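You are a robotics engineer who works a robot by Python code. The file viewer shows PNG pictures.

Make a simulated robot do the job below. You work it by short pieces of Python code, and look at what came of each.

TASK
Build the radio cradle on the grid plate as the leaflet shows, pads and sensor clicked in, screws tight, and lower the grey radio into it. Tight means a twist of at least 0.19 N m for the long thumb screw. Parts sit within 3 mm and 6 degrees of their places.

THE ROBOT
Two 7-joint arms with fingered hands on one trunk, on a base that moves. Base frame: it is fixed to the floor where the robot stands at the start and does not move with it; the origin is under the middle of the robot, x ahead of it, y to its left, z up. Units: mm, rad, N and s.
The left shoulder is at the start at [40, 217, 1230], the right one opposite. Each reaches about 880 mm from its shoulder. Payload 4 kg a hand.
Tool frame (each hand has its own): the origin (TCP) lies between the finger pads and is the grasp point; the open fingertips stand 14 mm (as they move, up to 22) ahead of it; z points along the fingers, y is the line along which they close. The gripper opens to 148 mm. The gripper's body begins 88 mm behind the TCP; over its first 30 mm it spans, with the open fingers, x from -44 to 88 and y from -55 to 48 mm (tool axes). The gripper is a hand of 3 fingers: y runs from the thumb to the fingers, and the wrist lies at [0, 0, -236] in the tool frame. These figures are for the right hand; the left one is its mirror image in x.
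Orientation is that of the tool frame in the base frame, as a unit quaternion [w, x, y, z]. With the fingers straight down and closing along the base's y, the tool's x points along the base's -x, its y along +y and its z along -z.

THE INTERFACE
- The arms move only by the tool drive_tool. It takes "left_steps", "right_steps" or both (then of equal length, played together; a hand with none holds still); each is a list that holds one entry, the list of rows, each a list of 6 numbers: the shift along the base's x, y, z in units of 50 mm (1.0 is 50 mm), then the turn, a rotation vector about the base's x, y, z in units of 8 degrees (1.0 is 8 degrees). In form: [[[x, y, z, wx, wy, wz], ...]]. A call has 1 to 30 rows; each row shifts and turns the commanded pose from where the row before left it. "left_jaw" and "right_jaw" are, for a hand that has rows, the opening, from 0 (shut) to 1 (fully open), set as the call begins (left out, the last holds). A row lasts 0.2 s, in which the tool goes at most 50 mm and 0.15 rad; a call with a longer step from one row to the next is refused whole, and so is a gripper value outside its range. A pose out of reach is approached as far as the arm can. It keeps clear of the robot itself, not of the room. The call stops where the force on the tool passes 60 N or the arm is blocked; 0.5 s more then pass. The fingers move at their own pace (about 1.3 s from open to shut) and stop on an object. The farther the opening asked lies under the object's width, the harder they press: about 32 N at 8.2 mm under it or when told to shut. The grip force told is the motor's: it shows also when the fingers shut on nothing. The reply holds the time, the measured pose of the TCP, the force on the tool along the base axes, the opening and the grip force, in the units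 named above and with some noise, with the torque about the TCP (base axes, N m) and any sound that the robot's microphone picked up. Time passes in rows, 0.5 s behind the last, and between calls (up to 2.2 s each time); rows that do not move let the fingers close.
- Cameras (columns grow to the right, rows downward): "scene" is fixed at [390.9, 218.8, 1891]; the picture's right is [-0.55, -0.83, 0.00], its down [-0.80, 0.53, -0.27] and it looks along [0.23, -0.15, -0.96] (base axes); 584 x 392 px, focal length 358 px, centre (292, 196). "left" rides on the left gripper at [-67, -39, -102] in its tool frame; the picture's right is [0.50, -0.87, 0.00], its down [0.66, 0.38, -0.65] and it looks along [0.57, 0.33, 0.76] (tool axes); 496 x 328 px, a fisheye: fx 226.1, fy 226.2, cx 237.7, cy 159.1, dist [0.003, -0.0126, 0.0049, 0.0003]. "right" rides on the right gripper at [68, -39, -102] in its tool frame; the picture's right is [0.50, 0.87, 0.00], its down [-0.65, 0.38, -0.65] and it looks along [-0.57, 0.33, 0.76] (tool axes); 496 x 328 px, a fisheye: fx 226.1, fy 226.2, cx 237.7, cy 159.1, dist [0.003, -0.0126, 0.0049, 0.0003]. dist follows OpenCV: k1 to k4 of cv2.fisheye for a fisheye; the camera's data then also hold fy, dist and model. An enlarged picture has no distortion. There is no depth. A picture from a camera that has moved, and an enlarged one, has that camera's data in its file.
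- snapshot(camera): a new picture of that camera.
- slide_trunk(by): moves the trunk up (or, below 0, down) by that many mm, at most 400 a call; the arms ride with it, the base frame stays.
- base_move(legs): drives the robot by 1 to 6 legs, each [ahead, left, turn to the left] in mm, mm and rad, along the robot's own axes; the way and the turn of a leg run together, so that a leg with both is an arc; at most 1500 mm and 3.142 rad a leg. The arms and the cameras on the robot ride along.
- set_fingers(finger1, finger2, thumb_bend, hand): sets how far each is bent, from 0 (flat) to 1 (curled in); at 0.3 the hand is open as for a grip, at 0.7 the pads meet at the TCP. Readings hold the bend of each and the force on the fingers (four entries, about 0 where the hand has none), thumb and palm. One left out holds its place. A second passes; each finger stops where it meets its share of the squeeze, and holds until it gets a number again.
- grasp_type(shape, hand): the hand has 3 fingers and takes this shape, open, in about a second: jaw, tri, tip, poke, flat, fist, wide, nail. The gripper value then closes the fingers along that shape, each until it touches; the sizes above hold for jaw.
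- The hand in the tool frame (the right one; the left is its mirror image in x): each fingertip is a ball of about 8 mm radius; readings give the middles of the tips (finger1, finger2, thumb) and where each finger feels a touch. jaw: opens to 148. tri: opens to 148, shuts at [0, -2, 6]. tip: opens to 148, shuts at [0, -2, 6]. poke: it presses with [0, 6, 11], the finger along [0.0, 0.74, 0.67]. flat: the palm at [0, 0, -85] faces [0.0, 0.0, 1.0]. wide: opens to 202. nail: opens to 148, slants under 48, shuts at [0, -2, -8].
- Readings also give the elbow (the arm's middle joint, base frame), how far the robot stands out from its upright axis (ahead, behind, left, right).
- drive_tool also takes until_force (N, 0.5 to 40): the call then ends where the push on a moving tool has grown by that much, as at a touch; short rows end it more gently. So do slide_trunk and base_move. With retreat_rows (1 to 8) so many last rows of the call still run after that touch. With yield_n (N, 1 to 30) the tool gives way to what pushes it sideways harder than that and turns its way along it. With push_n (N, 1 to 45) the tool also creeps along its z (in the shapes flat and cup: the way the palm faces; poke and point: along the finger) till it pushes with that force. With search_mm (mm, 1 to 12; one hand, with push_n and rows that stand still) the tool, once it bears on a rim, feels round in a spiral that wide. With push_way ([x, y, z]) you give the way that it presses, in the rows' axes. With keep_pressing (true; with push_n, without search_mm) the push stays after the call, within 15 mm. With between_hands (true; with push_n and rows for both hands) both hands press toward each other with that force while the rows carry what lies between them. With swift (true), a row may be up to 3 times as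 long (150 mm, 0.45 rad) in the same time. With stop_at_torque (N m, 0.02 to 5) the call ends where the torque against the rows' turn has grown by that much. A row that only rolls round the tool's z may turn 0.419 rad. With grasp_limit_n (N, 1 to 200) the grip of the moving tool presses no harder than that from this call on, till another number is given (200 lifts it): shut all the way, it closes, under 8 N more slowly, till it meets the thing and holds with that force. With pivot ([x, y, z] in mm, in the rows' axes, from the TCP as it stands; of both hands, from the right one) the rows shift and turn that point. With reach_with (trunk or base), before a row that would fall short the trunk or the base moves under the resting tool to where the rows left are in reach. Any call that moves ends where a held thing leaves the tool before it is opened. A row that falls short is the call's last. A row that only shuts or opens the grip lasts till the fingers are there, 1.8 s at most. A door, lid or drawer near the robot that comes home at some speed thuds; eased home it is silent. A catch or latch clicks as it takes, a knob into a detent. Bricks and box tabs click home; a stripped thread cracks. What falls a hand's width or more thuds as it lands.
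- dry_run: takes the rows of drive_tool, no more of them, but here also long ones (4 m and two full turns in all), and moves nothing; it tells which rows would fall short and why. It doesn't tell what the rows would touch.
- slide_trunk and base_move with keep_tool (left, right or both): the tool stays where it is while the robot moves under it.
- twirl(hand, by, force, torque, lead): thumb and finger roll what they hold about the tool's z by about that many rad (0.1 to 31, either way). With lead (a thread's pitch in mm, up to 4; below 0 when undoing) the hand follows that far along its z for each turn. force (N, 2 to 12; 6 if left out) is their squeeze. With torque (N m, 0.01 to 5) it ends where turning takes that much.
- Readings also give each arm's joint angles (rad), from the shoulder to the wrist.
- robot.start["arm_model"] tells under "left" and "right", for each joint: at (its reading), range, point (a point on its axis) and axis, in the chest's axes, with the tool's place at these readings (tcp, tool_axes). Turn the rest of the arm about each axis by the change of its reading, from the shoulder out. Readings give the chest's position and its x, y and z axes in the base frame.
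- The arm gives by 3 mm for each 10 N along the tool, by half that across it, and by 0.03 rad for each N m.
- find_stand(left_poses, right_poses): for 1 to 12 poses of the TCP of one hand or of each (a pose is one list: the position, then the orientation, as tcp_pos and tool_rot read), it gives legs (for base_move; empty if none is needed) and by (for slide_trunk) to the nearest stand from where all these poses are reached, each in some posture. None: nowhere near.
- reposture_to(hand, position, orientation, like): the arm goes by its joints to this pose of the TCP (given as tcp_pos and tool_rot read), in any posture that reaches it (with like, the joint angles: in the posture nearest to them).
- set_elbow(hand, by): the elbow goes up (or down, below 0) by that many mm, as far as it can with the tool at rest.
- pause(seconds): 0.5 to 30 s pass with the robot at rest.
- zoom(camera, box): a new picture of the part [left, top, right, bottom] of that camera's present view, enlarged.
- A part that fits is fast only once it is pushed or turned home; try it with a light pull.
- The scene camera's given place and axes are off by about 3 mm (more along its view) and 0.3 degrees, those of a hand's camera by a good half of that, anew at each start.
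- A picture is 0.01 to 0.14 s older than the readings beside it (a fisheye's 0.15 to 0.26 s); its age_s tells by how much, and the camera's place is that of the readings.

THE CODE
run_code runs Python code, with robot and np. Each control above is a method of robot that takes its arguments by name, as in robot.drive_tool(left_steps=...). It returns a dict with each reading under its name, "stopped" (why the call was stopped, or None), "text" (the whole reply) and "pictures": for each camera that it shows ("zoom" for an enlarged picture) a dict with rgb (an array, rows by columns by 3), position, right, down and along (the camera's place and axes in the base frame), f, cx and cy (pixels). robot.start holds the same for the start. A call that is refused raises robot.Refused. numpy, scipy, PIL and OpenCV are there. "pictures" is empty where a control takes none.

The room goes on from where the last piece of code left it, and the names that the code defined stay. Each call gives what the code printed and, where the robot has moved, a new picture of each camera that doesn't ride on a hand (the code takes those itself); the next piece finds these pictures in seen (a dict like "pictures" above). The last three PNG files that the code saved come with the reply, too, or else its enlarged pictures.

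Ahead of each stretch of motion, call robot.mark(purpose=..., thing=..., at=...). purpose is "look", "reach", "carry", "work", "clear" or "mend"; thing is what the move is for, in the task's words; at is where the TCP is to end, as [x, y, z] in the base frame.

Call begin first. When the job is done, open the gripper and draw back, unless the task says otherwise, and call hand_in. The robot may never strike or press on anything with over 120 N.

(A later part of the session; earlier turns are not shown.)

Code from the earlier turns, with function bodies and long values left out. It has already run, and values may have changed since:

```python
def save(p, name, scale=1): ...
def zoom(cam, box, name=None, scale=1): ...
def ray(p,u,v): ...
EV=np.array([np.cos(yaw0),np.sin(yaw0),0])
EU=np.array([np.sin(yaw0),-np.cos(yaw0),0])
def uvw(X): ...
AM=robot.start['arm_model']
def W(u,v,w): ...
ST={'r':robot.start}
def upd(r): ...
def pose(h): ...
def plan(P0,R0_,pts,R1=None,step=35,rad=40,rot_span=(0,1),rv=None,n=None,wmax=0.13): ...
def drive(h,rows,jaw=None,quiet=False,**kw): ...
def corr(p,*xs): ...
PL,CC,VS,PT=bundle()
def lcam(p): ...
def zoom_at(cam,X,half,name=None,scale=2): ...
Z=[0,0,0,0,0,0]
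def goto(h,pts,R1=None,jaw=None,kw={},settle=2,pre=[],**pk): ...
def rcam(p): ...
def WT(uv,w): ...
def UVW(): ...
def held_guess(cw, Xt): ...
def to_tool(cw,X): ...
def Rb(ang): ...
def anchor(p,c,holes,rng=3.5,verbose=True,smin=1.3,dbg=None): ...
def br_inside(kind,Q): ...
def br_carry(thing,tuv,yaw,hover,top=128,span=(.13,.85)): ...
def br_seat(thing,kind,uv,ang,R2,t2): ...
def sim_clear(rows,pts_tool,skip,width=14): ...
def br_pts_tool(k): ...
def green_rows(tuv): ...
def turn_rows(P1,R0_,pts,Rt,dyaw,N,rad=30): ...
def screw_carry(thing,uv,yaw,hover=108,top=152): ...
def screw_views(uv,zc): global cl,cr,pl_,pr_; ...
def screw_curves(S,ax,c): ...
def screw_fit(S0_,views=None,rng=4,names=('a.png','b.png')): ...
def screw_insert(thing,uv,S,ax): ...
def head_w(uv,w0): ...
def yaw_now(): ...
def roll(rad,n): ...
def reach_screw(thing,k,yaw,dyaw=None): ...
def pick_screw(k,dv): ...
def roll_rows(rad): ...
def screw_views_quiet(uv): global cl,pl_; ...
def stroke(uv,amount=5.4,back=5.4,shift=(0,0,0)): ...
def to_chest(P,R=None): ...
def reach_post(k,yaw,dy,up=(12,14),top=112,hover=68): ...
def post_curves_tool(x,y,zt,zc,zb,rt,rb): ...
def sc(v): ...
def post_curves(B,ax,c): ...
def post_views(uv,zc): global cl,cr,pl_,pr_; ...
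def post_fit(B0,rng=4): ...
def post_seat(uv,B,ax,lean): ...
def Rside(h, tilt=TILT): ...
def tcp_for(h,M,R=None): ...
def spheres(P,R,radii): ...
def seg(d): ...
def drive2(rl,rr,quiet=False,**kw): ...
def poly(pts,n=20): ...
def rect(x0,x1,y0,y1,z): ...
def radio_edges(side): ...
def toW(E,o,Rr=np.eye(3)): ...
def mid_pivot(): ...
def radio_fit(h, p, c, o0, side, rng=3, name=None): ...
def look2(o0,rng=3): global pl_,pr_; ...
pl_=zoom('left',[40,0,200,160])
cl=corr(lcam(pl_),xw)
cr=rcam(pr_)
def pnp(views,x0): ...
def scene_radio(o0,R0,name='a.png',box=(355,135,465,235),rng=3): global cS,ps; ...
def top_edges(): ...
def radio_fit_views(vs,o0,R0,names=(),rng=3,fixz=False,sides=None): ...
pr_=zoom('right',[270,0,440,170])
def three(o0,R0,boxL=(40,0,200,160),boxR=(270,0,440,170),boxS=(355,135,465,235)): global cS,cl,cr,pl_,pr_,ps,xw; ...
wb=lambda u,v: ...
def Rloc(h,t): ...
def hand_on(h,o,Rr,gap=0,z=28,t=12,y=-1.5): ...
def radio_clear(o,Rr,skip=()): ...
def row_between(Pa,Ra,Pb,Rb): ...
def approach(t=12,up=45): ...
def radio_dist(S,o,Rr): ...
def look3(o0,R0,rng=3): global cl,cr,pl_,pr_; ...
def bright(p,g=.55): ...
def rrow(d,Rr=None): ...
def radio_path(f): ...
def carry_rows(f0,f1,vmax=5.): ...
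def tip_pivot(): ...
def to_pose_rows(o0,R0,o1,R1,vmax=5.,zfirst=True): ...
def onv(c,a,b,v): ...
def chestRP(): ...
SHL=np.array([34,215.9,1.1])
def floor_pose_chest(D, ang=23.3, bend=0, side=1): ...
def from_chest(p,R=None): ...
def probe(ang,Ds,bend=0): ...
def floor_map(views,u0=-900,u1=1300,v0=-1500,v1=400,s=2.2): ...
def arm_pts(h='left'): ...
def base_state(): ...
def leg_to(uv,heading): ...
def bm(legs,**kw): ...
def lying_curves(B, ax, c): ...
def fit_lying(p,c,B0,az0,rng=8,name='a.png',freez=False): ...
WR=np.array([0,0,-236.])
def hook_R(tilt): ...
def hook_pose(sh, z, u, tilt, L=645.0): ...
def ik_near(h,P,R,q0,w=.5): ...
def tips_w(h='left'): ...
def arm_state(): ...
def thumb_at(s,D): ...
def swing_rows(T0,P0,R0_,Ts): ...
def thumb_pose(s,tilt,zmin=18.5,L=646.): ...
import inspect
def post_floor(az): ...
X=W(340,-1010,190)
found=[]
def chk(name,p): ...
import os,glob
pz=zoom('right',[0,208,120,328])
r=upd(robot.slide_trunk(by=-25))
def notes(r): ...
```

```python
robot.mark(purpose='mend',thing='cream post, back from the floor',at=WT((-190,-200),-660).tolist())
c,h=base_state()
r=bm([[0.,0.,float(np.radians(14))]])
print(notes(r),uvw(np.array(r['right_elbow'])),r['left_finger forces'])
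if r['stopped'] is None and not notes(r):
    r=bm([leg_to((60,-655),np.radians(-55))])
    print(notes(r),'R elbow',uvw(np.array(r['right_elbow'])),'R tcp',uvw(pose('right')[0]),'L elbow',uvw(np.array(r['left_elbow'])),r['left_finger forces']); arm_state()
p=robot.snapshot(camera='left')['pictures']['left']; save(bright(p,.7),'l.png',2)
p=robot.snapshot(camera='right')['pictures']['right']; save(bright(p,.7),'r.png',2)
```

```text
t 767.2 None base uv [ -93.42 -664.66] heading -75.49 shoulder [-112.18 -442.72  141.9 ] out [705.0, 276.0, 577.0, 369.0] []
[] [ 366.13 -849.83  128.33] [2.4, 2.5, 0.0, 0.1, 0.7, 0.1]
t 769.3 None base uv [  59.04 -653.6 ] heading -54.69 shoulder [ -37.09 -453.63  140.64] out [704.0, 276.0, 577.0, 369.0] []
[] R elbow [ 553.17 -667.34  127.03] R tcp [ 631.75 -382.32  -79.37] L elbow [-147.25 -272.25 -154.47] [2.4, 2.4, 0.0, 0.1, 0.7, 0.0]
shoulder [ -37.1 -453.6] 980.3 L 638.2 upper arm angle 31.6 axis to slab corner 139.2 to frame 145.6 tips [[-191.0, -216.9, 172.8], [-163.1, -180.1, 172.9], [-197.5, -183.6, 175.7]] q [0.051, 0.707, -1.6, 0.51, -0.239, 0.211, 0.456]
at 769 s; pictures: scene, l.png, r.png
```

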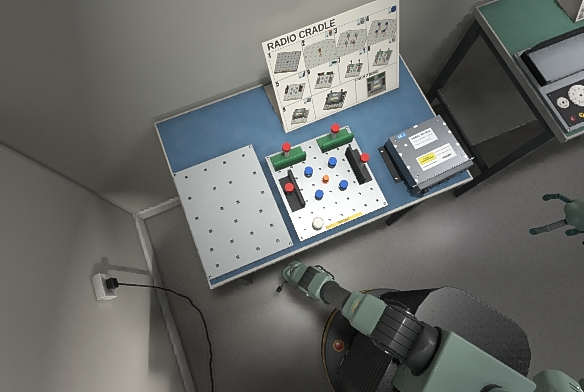

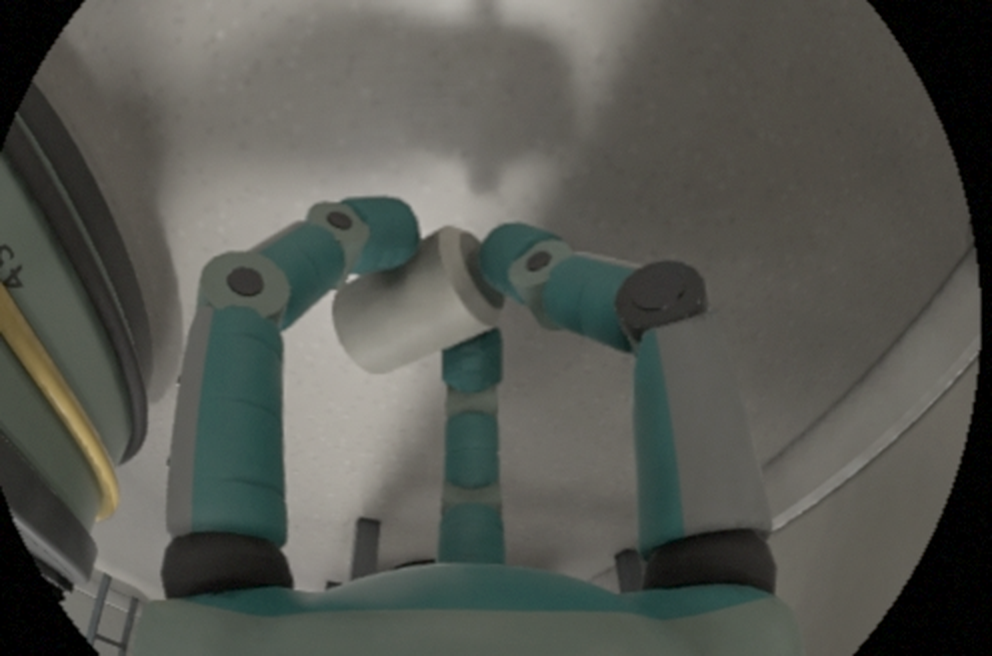

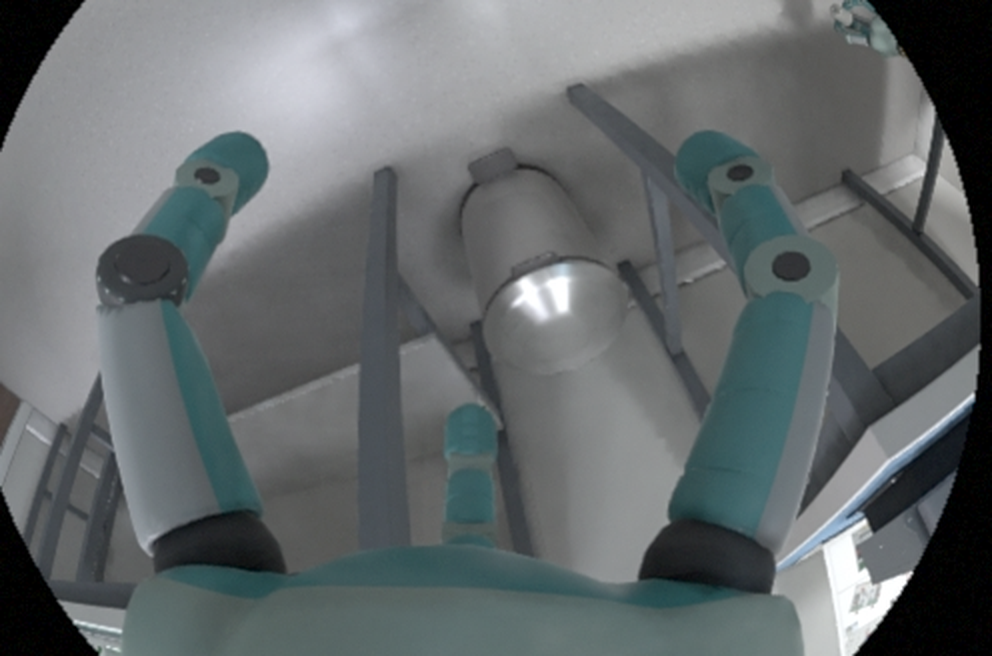

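```python
c=rcam(p)
def floorpt(c,px,z=0.):
    o=np.array(c['position']); d=ray(c,*px) if len(inspect.signature(ray).parameters)==3 else ray(c,px)
    if isinstance(d,tuple): d=d[1]
    X=o+d*(z-o[2])/d[2]; return uvw(X)[:2].round()
for nm,px in dict(nb_leg=(385/2,170/2),our_leg=(575/2,88/2),bin=(492/2,160/2),nb_back=(476/2,325/2),far=(100/2,378/2)).items(): print(nm,floorpt(c,px))
s=corr(seen['scene'],CC['scene'])
for z in (820,900):
    for nm,px in dict(nb_backleft=(477,9),nb_front=(556,141),ours=(473,179)).items(): print(z,nm,floorpt(s,px,z))
```

```text
nb_leg [ 819. -133.]
our_leg [ 403. -133.]
bin [615. -52.]
nb_back [827. 369.]
far [2033.  -50.]
820 nb_backleft [789. 397.]
820 nb_front [ 754. -160.]
820 ours [ 437. -170.]
900 nb_backleft [713. 346.]
900 nb_front [ 681. -170.]
900 ours [ 388. -179.]
at 769 s; pictures: none, as the robot has not moved
```

```python
robot.mark(purpose='mend',thing='cream post, back from the floor',at=WT((-227,-596),-410).tolist())
r=bm([leg_to((130,-654),np.radians(-38))])
print(notes(r),'R tcp',uvw(pose('right')[0]),'L elbow',uvw(np.array(r['left_elbow'])),'L tcp',uvw(pose('left')[0]),r['left_finger forces'])
assert r['stopped'] is None and uvw(pose('left')[0])[1]<-270
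r=upd(robot.slide_trunk(by=252))
print(r['stopped'],notes(r),'R tcp',uvw(pose('right')[0]),'L tcp',uvw(pose('left')[0]),r['chest position'],r['trunk travel left (down, up)'],r['left_finger forces'],r['left_touch'])
```

```text
t 771.0 None base uv [ 133.96 -651.28] heading -38.37 shoulder [ -16.97 -491.62  140.87] out [705.0, 276.0, 577.0, 369.0] []
[] R tcp [ 603.9  -231.46  -80.87] L elbow [-176.72 -346.06 -153.17] L tcp [-237.47 -281.29 -659.47] [2.4, 2.5, 0.0, 0.0, 0.7, 0.1]
None [] R tcp [ 604.31 -231.48  171.03] L tcp [-237.63 -281.01 -408.37] [-30.0, -64.7, 1230.9] [-402.0, 103.0] [2.3, 2.5, 0.1, 0.0, 0.7, 0.1] [[-16.0, 11.5, 7.5], [16.1, 13.4, 7.9], [-0.5, -4.8, 5.6]]
at 775 s; pictures: scene
```

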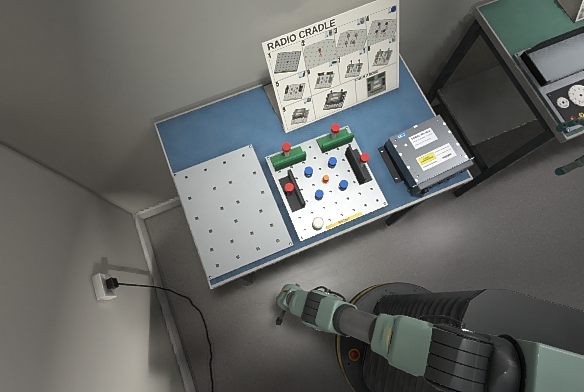

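```python
r=bm([leg_to((285,-650),0.)])
print(notes(r),'R tcp',uvw(pose('right')[0]),'L elbow',uvw(np.array(r['left_elbow'])),'L tcp',uvw(pose('left')[0]),r['left_finger forces'],r['left_touch'])
p=robot.snapshot(camera='left')['pictures']['left']; save(bright(p,.7),'l.png',2)
p=robot.snapshot(camera='right')['pictures']['right']; save(bright(p,.7),'r.png',2)
```

```text
t 777.1 None base uv [ 283.55 -652.29] heading 1.05 shoulder [  61.55 -616.98  391.04] out [705.0, 276.0, 578.0, 368.0] []
[] R tcp [377.66 -23.01 171.33] L elbow [-150.32 -606.17   98.03] L tcp [-240.04 -597.69 -409.17] [2.3, 2.3, 0.0, 0.0, 0.7, 0.1] [[-15.0, 12.7, 6.3], [15.4, 12.9, 8.5], [-0.6, -5.4, 6.3]]
at 777 s; pictures: scene, l.png, r.png
```

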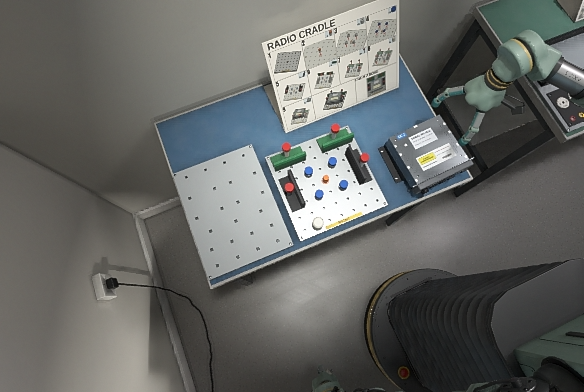

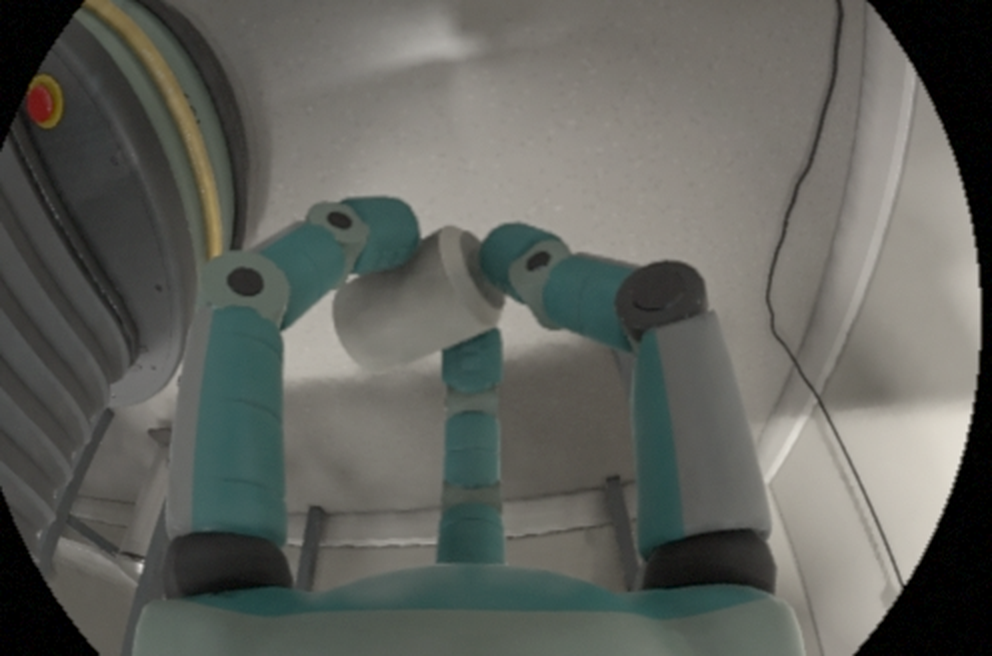

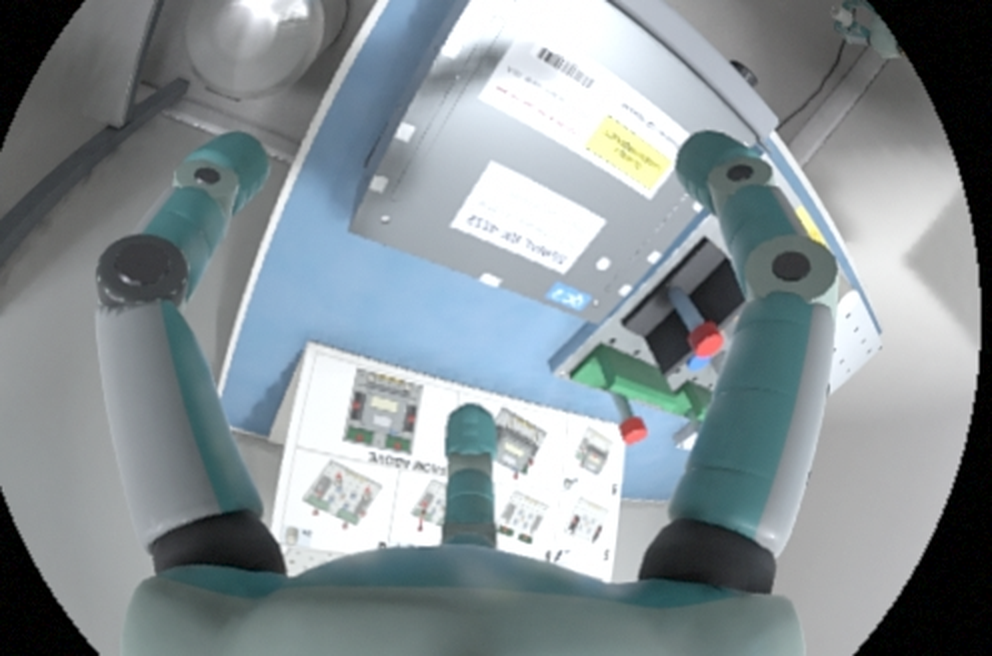

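```python
pz=zoom_at('scene',W(0,0,20),66); save(pz,'a.png',2)
from scipy.spatial.transform import Rotation as Rot
UP=np.array([0,0,1.])
def Rh(az=0.,pitch=0.):
    a=np.radians(az); z=np.cos(a)*EV+np.sin(a)*EU; z=z*np.cos(np.radians(pitch))-UP*np.sin(np.radians(pitch))
    y=-UP-(-UP@z)*z; y/=np.linalg.norm(y); return np.c_[np.cross(y,z),y,z]
P0,R0=pose('left')
R1=Rh(12)
pts=[W(-235,-470,-300),W(-170,-330,-60),W(-60,-275,90),W(40,-200,125)]
rowsU=plan(P0,R0,pts,R1,step=34,rad=150,rot_span=(0.05,0.9),wmax=.11)
print(len(rowsU))
q=np.array(ST['r']['left_joint angles']); P,R=P0.copy(),R0.copy()
for i,rw in enumerate(rowsU):
    P=P+np.array(rw[:3])*50; R=Rot.from_rotvec(np.array(rw[3:])*np.radians(8)).as_matrix()@R
    q,e=ik_near('left',P,R,q)
    if i%3==0 or i==len(rowsU)-1: print(i,uvw(P).round(),'wrist',uvw(P+R@WR).round(),'L',round(np.linalg.norm(P+R@WR-from_chest(SHL))),q.round(2),round(e,1))
print(robot.dry_run(left_steps=[rowsU[:30]])['text'])
print(np.array(AM['left']['range']).T)
```

```text
33
0 [-240. -588. -401.] wrist [-236. -587. -165.] L 631 [ 0.1   0.75 -1.71  0.61 -0.19  0.15  0.51] 0.0
3 [-238. -551. -369.] wrist [-223. -560. -134.] L 600 [ 0.26  0.89 -1.88  0.96 -0.11 -0.13  0.61] 0.0
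6 [-235. -504. -326.] wrist [-193. -545.  -97.] L 555 [ 0.34  1.   -1.9   1.27 -0.06 -0.52  0.57] 0.0
9 [-224. -457. -269.] wrist [-160. -539.  -57.] L 506 [ 0.38  1.09 -1.87  1.55 -0.07 -0.9   0.51] 0.0
12 [-208. -413. -201.] wrist [-131. -540.  -18.] L 459 [ 0.4   1.16 -1.85  1.77 -0.12 -1.24  0.43] 0.0
15 [-187. -371. -129.] wrist [-112. -541.   17.] L 419 [ 0.42  1.21 -1.84  1.94 -0.23 -1.49  0.32] 0.0
18 [-158. -334.  -57.] wrist [-100. -538.   47.] L 389 [ 0.46  1.25 -1.85  2.06 -0.38 -1.63  0.15] 0.0
21 [-118. -304.   11.] wrist [ -90. -530.   73.] L 363 [ 0.54  1.28 -1.89  2.16 -0.56 -1.67 -0.06] 0.0
24 [ -71. -278.   67.] wrist [ -80. -513.   94.] L 345 [ 0.64  1.29 -1.93  2.23 -0.73 -1.61 -0.3 ] 0.0
27 [ -23. -247.  102.] wrist [ -69. -478.  104.] L 345 [ 0.77  1.25 -1.95  2.23 -0.86 -1.48 -0.5 ] 0.0
30 [  19. -216.  118.] wrist [ -30. -447.  118.] L 335 [ 0.83  1.15 -1.91  2.27 -0.72 -1.48 -0.65] 0.0
32 [  40. -200.  125.] wrist [  -9. -431.  125.] L 332 [ 0.86  1.08 -1.88  2.28 -0.64 -1.49 -0.71] 0.0
every row is in reach
left fingertips at the last pose, as now bent (base frame): [[425.0, -7.0, 942.0], [409.0, -49.0, 941.0], [416.0, -27.0, 966.0]]
[[-1.15 -0.4  -2.57  0.03 -2.86 -2.86 -3.  ]
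 [ 2.97  2.57  2.57  2.51  2.86  2.86  3.  ]]
at 777 s; pictures: scene, a.png
```

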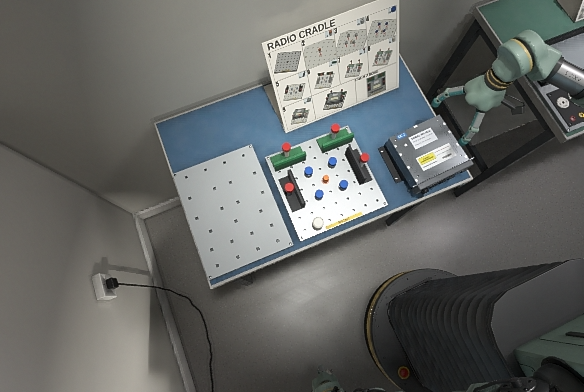

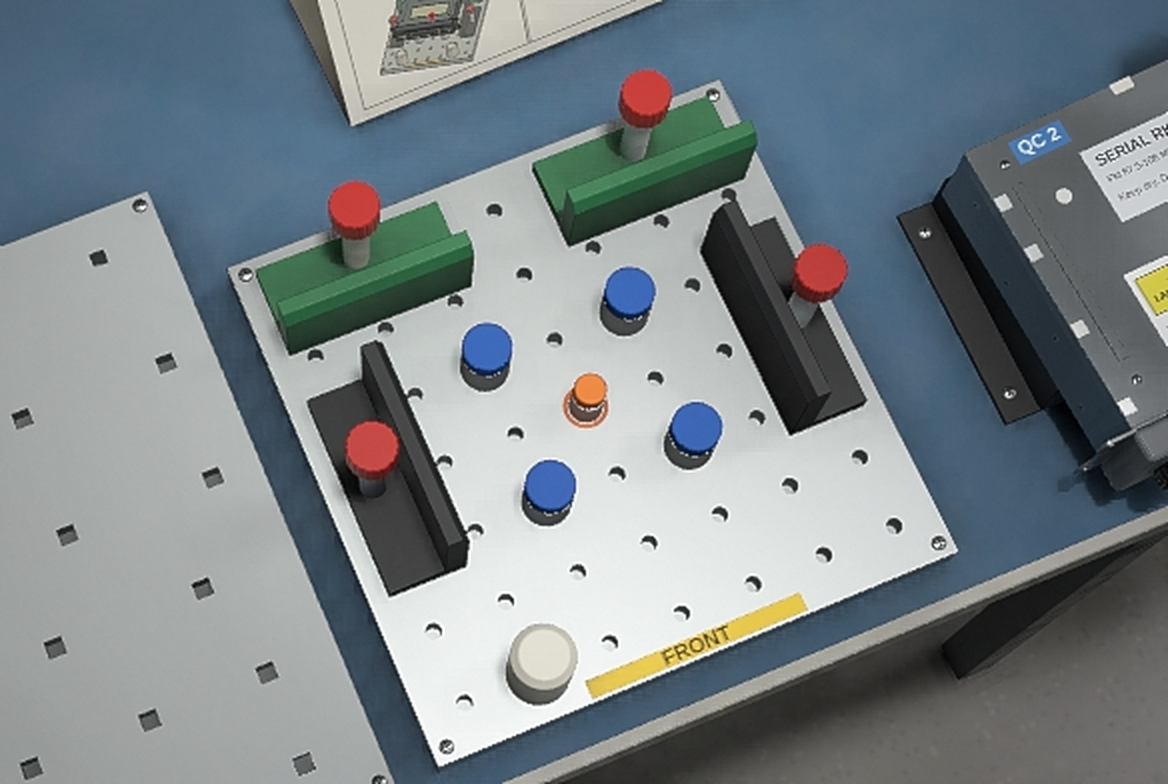

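```python
R1=Rh(0)
pts=[W(-235,-470,-300),W(-165,-330,-60),W(-50,-275,85),W(45,-215,110)]
rowsU=plan(P0,R0,pts,R1,n=30,rad=150,rot_span=(0.04,0.97))
A=np.array(rowsU); print(np.linalg.norm(A[:,:3],axis=1).max()*50,np.linalg.norm(A[:,3:],axis=1).max()*np.radians(8))
d=robot.dry_run(left_steps=[rowsU])['text']; print(d)
assert 'every row is in reach' in d
robot.mark(purpose='mend',thing='cream post, back to its hole at the front right',at=W(80,-126,42).tolist())
r=drive('left',rowsU)
print(notes(r),r['left_finger forces'],r['left_touch'],'elbow',uvw(np.array(r['left_elbow'])))
p=robot.snapshot(camera='left')['pictures']['left']; save(p,'l.png',2)
```

```text
31.2890415091736 0.10218824761873918
every row is in reach
left fingertips at the last pose, as now bent (base frame): [[424.0, -44.0, 939.0], [416.0, -89.0, 938.0], [419.0, -66.0, 963.0]]
t=784.1 stop=None left P=[413.1 -65.5 951.3] uvw=[  47.33 -214.99  111.63] F=[0.2, -0.3, 0.0] T=[0.01, -0.06, -0.03] w=18.0 g=2.7 q=[0.895, 0.899, -2.053, 2.318, -0.309, -2.093, -0.532]
   > left_touch: [[-15.4, 12.1, 6.8], [16.6, 13.1, 7.2], -]
   > left joints allow a turn about the tool's z of: [3.142, -6.109]
   > stops so far: 2
[] [2.4, 2.5, 0.0, 0.0, 0.4, 0.0] [[-15.4, 12.1, 6.8], [16.6, 13.1, 7.2], None] elbow [-208.92 -433.13  226.23]
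at 784 s; pictures: scene, l.png
```

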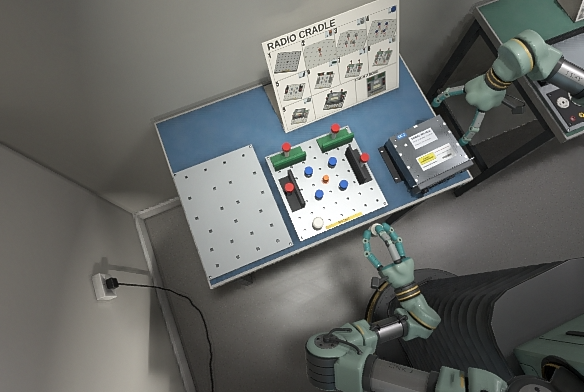

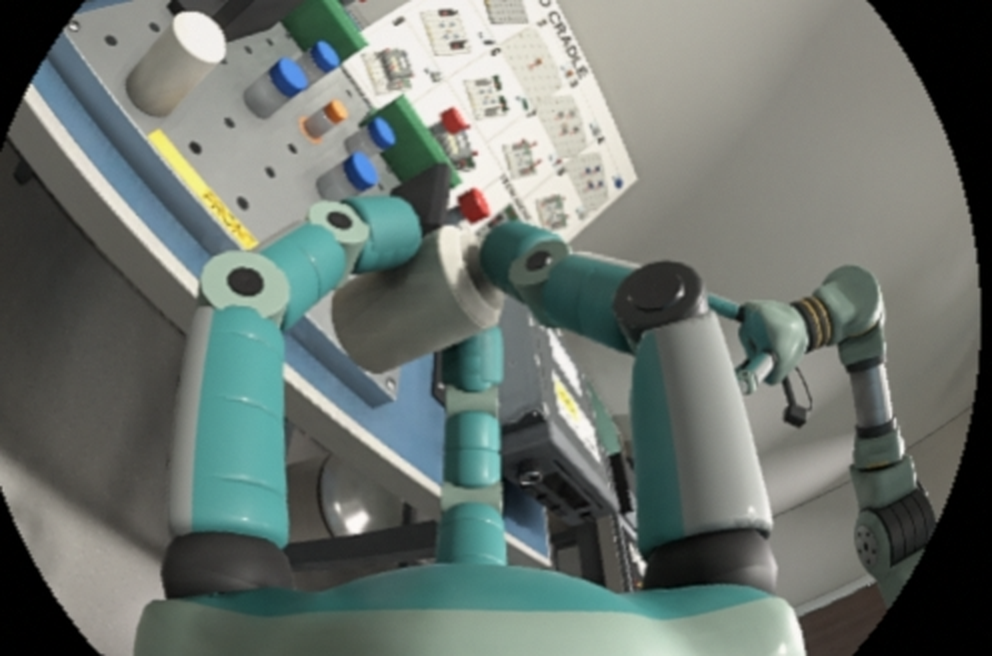

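```python
R1=Rot.from_rotvec(EV*np.radians(2.5)+EU*np.radians(1.)).as_matrix()@Rh(0)
print('post axis uvw',UVW()@(R1@np.array([-.06,-1,.02])))
tipT=np.array([1.0,41+9,7.5])
Pt=W(80,-120,20)-R1@tipT; print(uvw(Pt))
r=goto('left',[W(72,-165,92),Pt],R1,step=22,rad=40)
print(notes(r),r['left_finger forces'],r['left_touch'])
p=robot.snapshot(camera='left')['pictures']['left']; save(p,'l.png',2)
ps=zoom_at('scene',W(80,-120,40),33); save(ps,'a.png',2)
pr=zoom_at('right',W(80,-120,40),45); save(pr,'b.png',2)
```

```text
post axis uvw [-0.02  0.    1.  ]
[  81.18 -128.37   69.86]
t=785.7 stop=None left P=[ 490.8 -113.4  907.5] uvw=[  79.66 -129.63   67.83] F=[-0.7, 0.0, -0.3] T=[-0.04, 0.02, 0.01] w=18.0 g=3.1 q=[0.949, 0.705, -1.998, 1.979, -0.237, -1.951, -0.51]
   > left_mean force: [0.31, 0.11, -1.12]
   > left_touch: [[-16.9, 12.1, 6.3], [15.8, 13.2, 8.4], -]
   > right_mean force: [0.69, -0.09, 0.0]
   > left joints allow a turn about the tool's z of: [3.142, -5.76]
   > stops so far: 2
[] [2.4, 2.4, 0.0, 0.0, 0.3, 0.0] [[-16.9, 12.1, 6.3], [15.8, 13.2, 8.4], None]
at 786 s; pictures: scene, l.png, a.png, b.png
```

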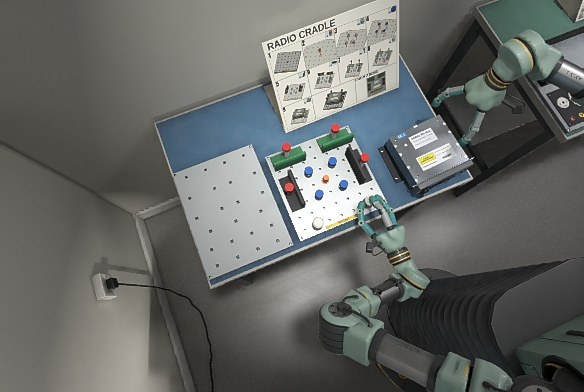

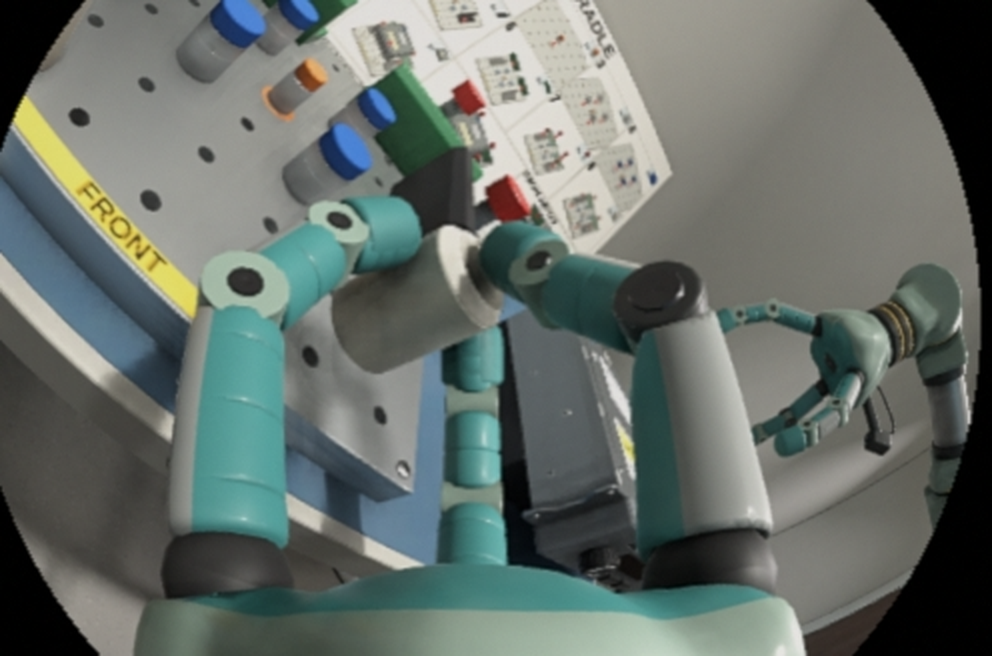

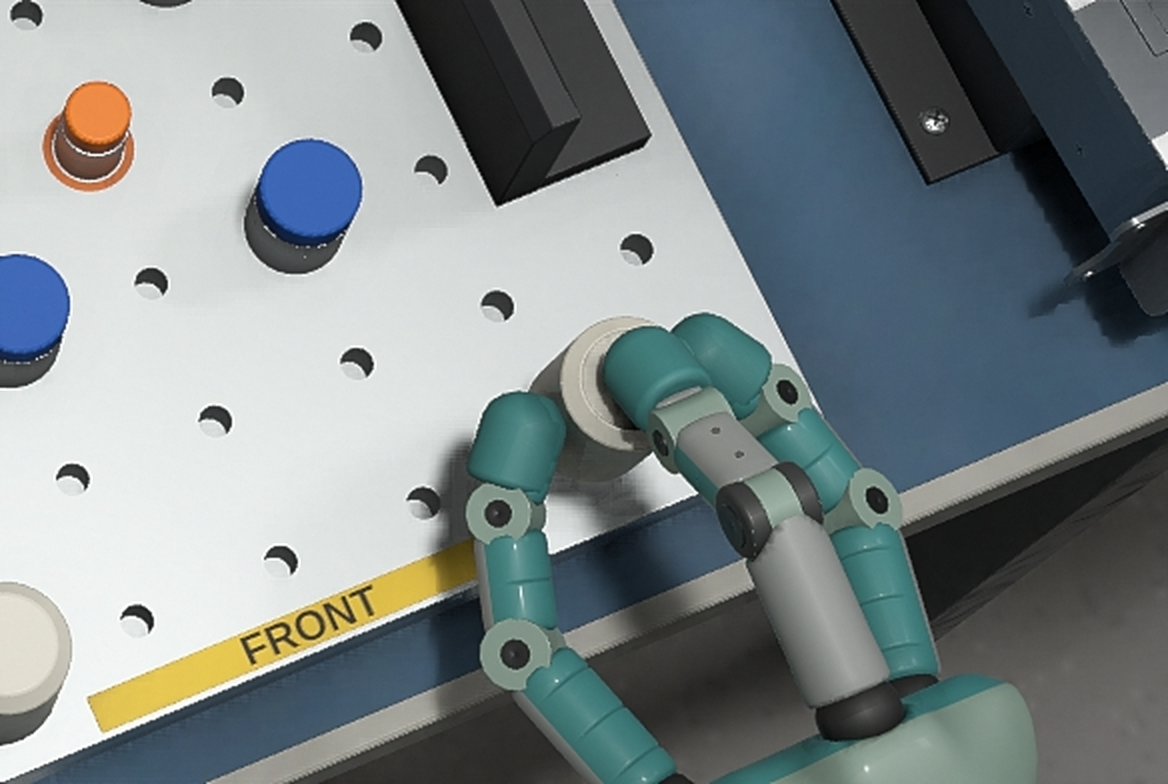

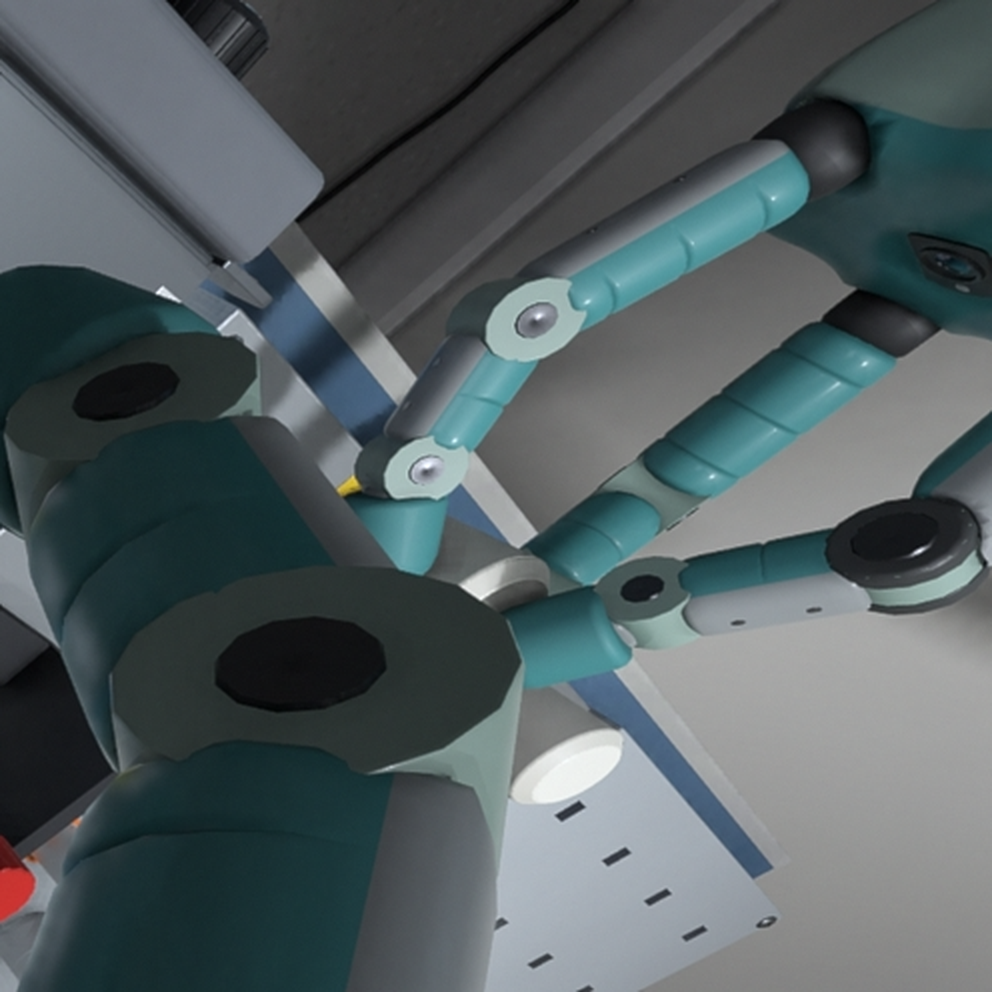

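```python
def post_views2(zc):
    global pl_,pr_,cl,cr
    pw=zoom('left',[0,0,240,240]); cw,xw=anchor(pw,lcam(pw),[(2,-3),(3,-3),(0,-3),(-1,-3),(0,-2),(1,-2),(-1,-2),(0,-1),(-2,-2)],dbg='c.png',rng=4.5)
    pl_=zoom_at('left',W(80,-120,zc),62); cl=corr(lcam(pl_),xw)
    pr_=zoom_at('scene',W(70,-100,20),33); cr,xr=anchor(pr_,corr(pr_,CC['scene']),[(1,-3),(0,-3),(-1,-3),(0,-2),(1,-2),(2,-2),(3,-2),(2,-1),(0,-1),(1,0),(2,0),(-1,-2)],smin=.8)
post_views2(40)
P0,R0=pose('left')
Bq,axq,leanq=post_fit(held_guess(cl,np.array([.5,41,7.5])),rng=4)
print('in tool',to_tool(cl,Bq))
```

```text
anchor 9 / 9 cam shift uvw [ 3.09 -1.26  0.25] rot [-0.    0.04 -0.03] med px 0.03028356783627828
[np.float64(3.6), np.float64(3.4), np.float64(3.5), np.float64(3.6), np.float64(3.3), np.float64(3.0), np.float64(3.2), np.float64(3.2), np.float64(2.9)]
 anchor 12 / 12 cam shift uvw [-0.12  0.32  0.47] rot [ 0.01 -0.01 -0.02] med px 0.060168663965910696
base [  80.08 -120.5    28.14] lean deg [ 0.32 -3.85] peg tip [  80.03 -119.9    19.16] score 3.99
in tool [ 0.32 40.68  9.1 ]
at 786 s; pictures: c.png, a.png, b.png
```

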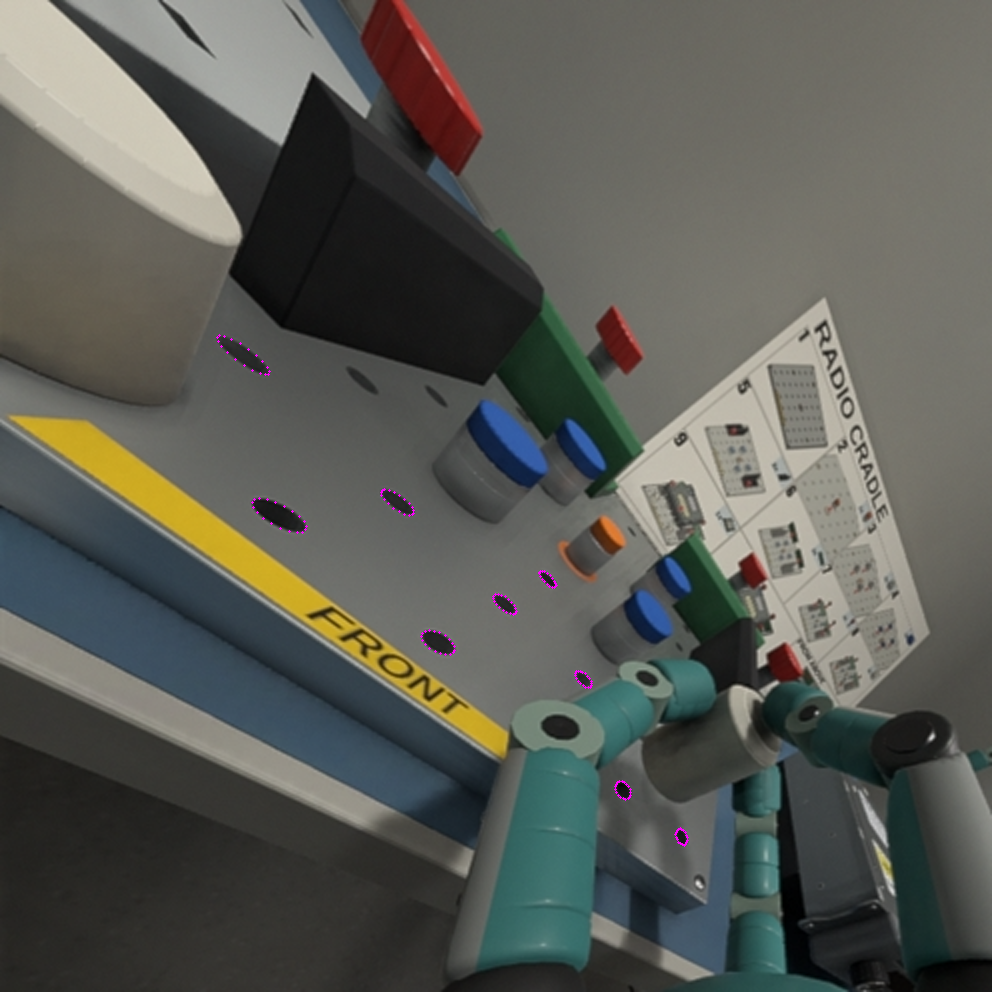

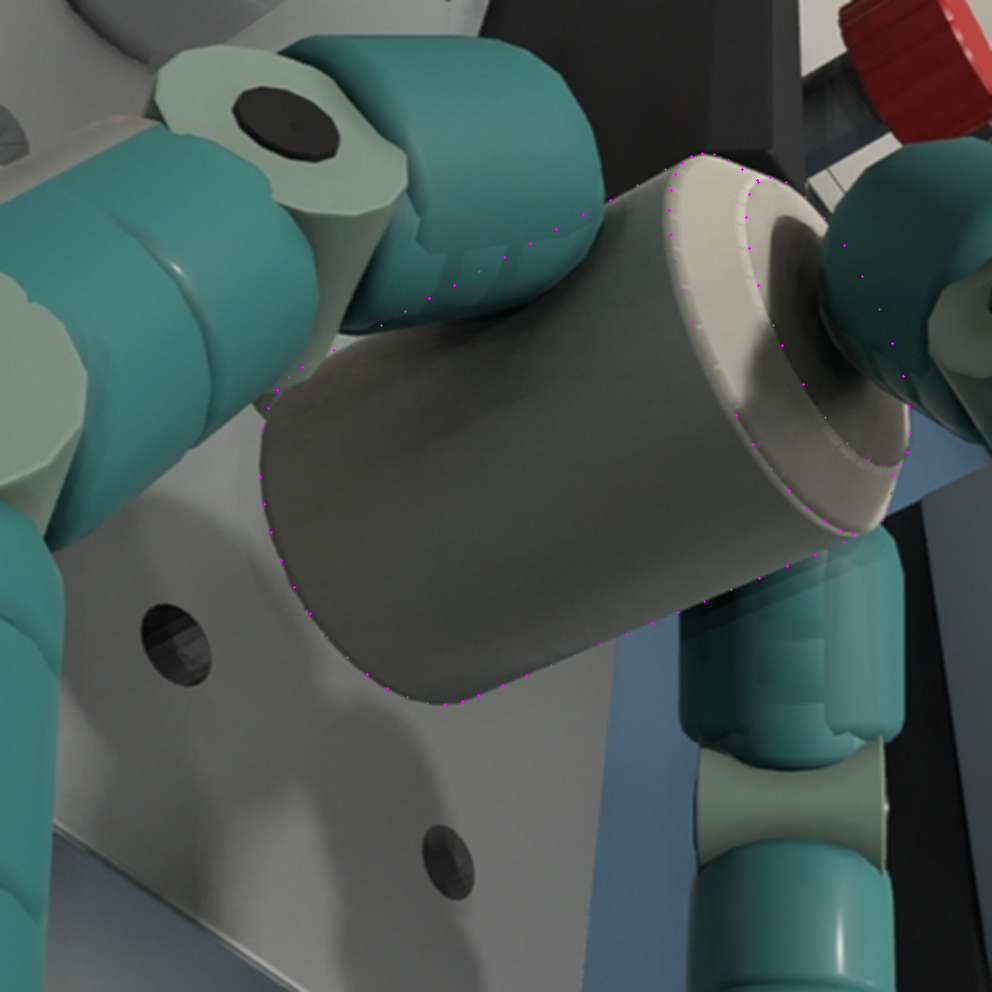

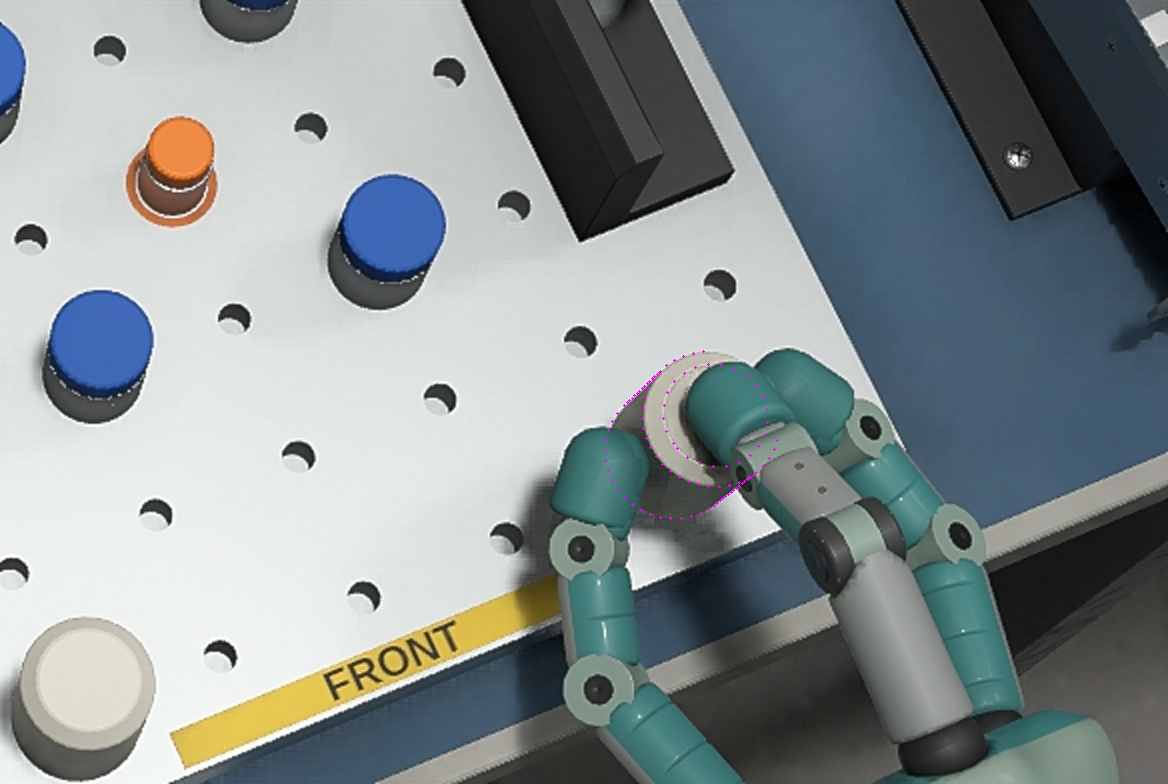

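```python
Bt=to_tool(cl,Bq)
P0,R0=pose('left'); piv=R0@(Bt+np.array([0,9,0.]))
rv=-EU*3.6/8-EV*0.3/8
rows=[[*(np.array([0,0,-15.])*f/50),*(rv*g)] for f,g in((.3,.4),(.4,.4),(.3,.2))]
r=drive('left',[list(map(float,x)) for x in rows]+[Z]*2,pivot=[float(x) for x in piv])
post_views2(28)
Bq,axq,leanq=post_fit(held_guess(cl,Bt),rng=2)
```

```text
t=786.8 stop=None left P=[ 494.2 -112.8  895.4] uvw=[  78.42 -126.41   55.73] F=[-0.2, 0.1, -0.8] T=[0.06, 0.01, 0.03] w=18.0 g=2.4 q=[0.963, 0.707, -2.007, 1.972, -0.206, -1.894, -0.522]
   > left_mean force: [0.47, 0.02, -0.66]
   > left_touch: [[-16.4, 12.2, 7.0], [15.4, 13.3, 8.2], -]
   > right_mean force: [-0.12, -0.16, -0.11]
   > left joints allow a turn about the tool's z of: [3.142, -5.76]
   > stops so far: 2
 anchor 9 / 9 cam shift uvw [ 2.56 -0.74 -0.3 ] rot [ 0.06 -0.02 -0.04] med px 0.0757119801871795
[np.float64(2.2), np.float64(3.3), np.float64(3.5), np.float64(3.6), np.float64(3.3), np.float64(3.1), np.float64(3.1), np.float64(3.2), np.float64(2.9)]
 anchor 12 / 12 cam shift uvw [-0.19  0.29  0.3 ] rot [ 0.02 -0.01  0.  ] med px 0.050427496156402185
base [  78.55 -119.5    13.2 ] lean deg [ 0.31 -0.23] peg tip [  78.5  -119.46    4.2 ] score 3.5
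at 787 s; pictures: scene, c.png, a.png, b.png
```

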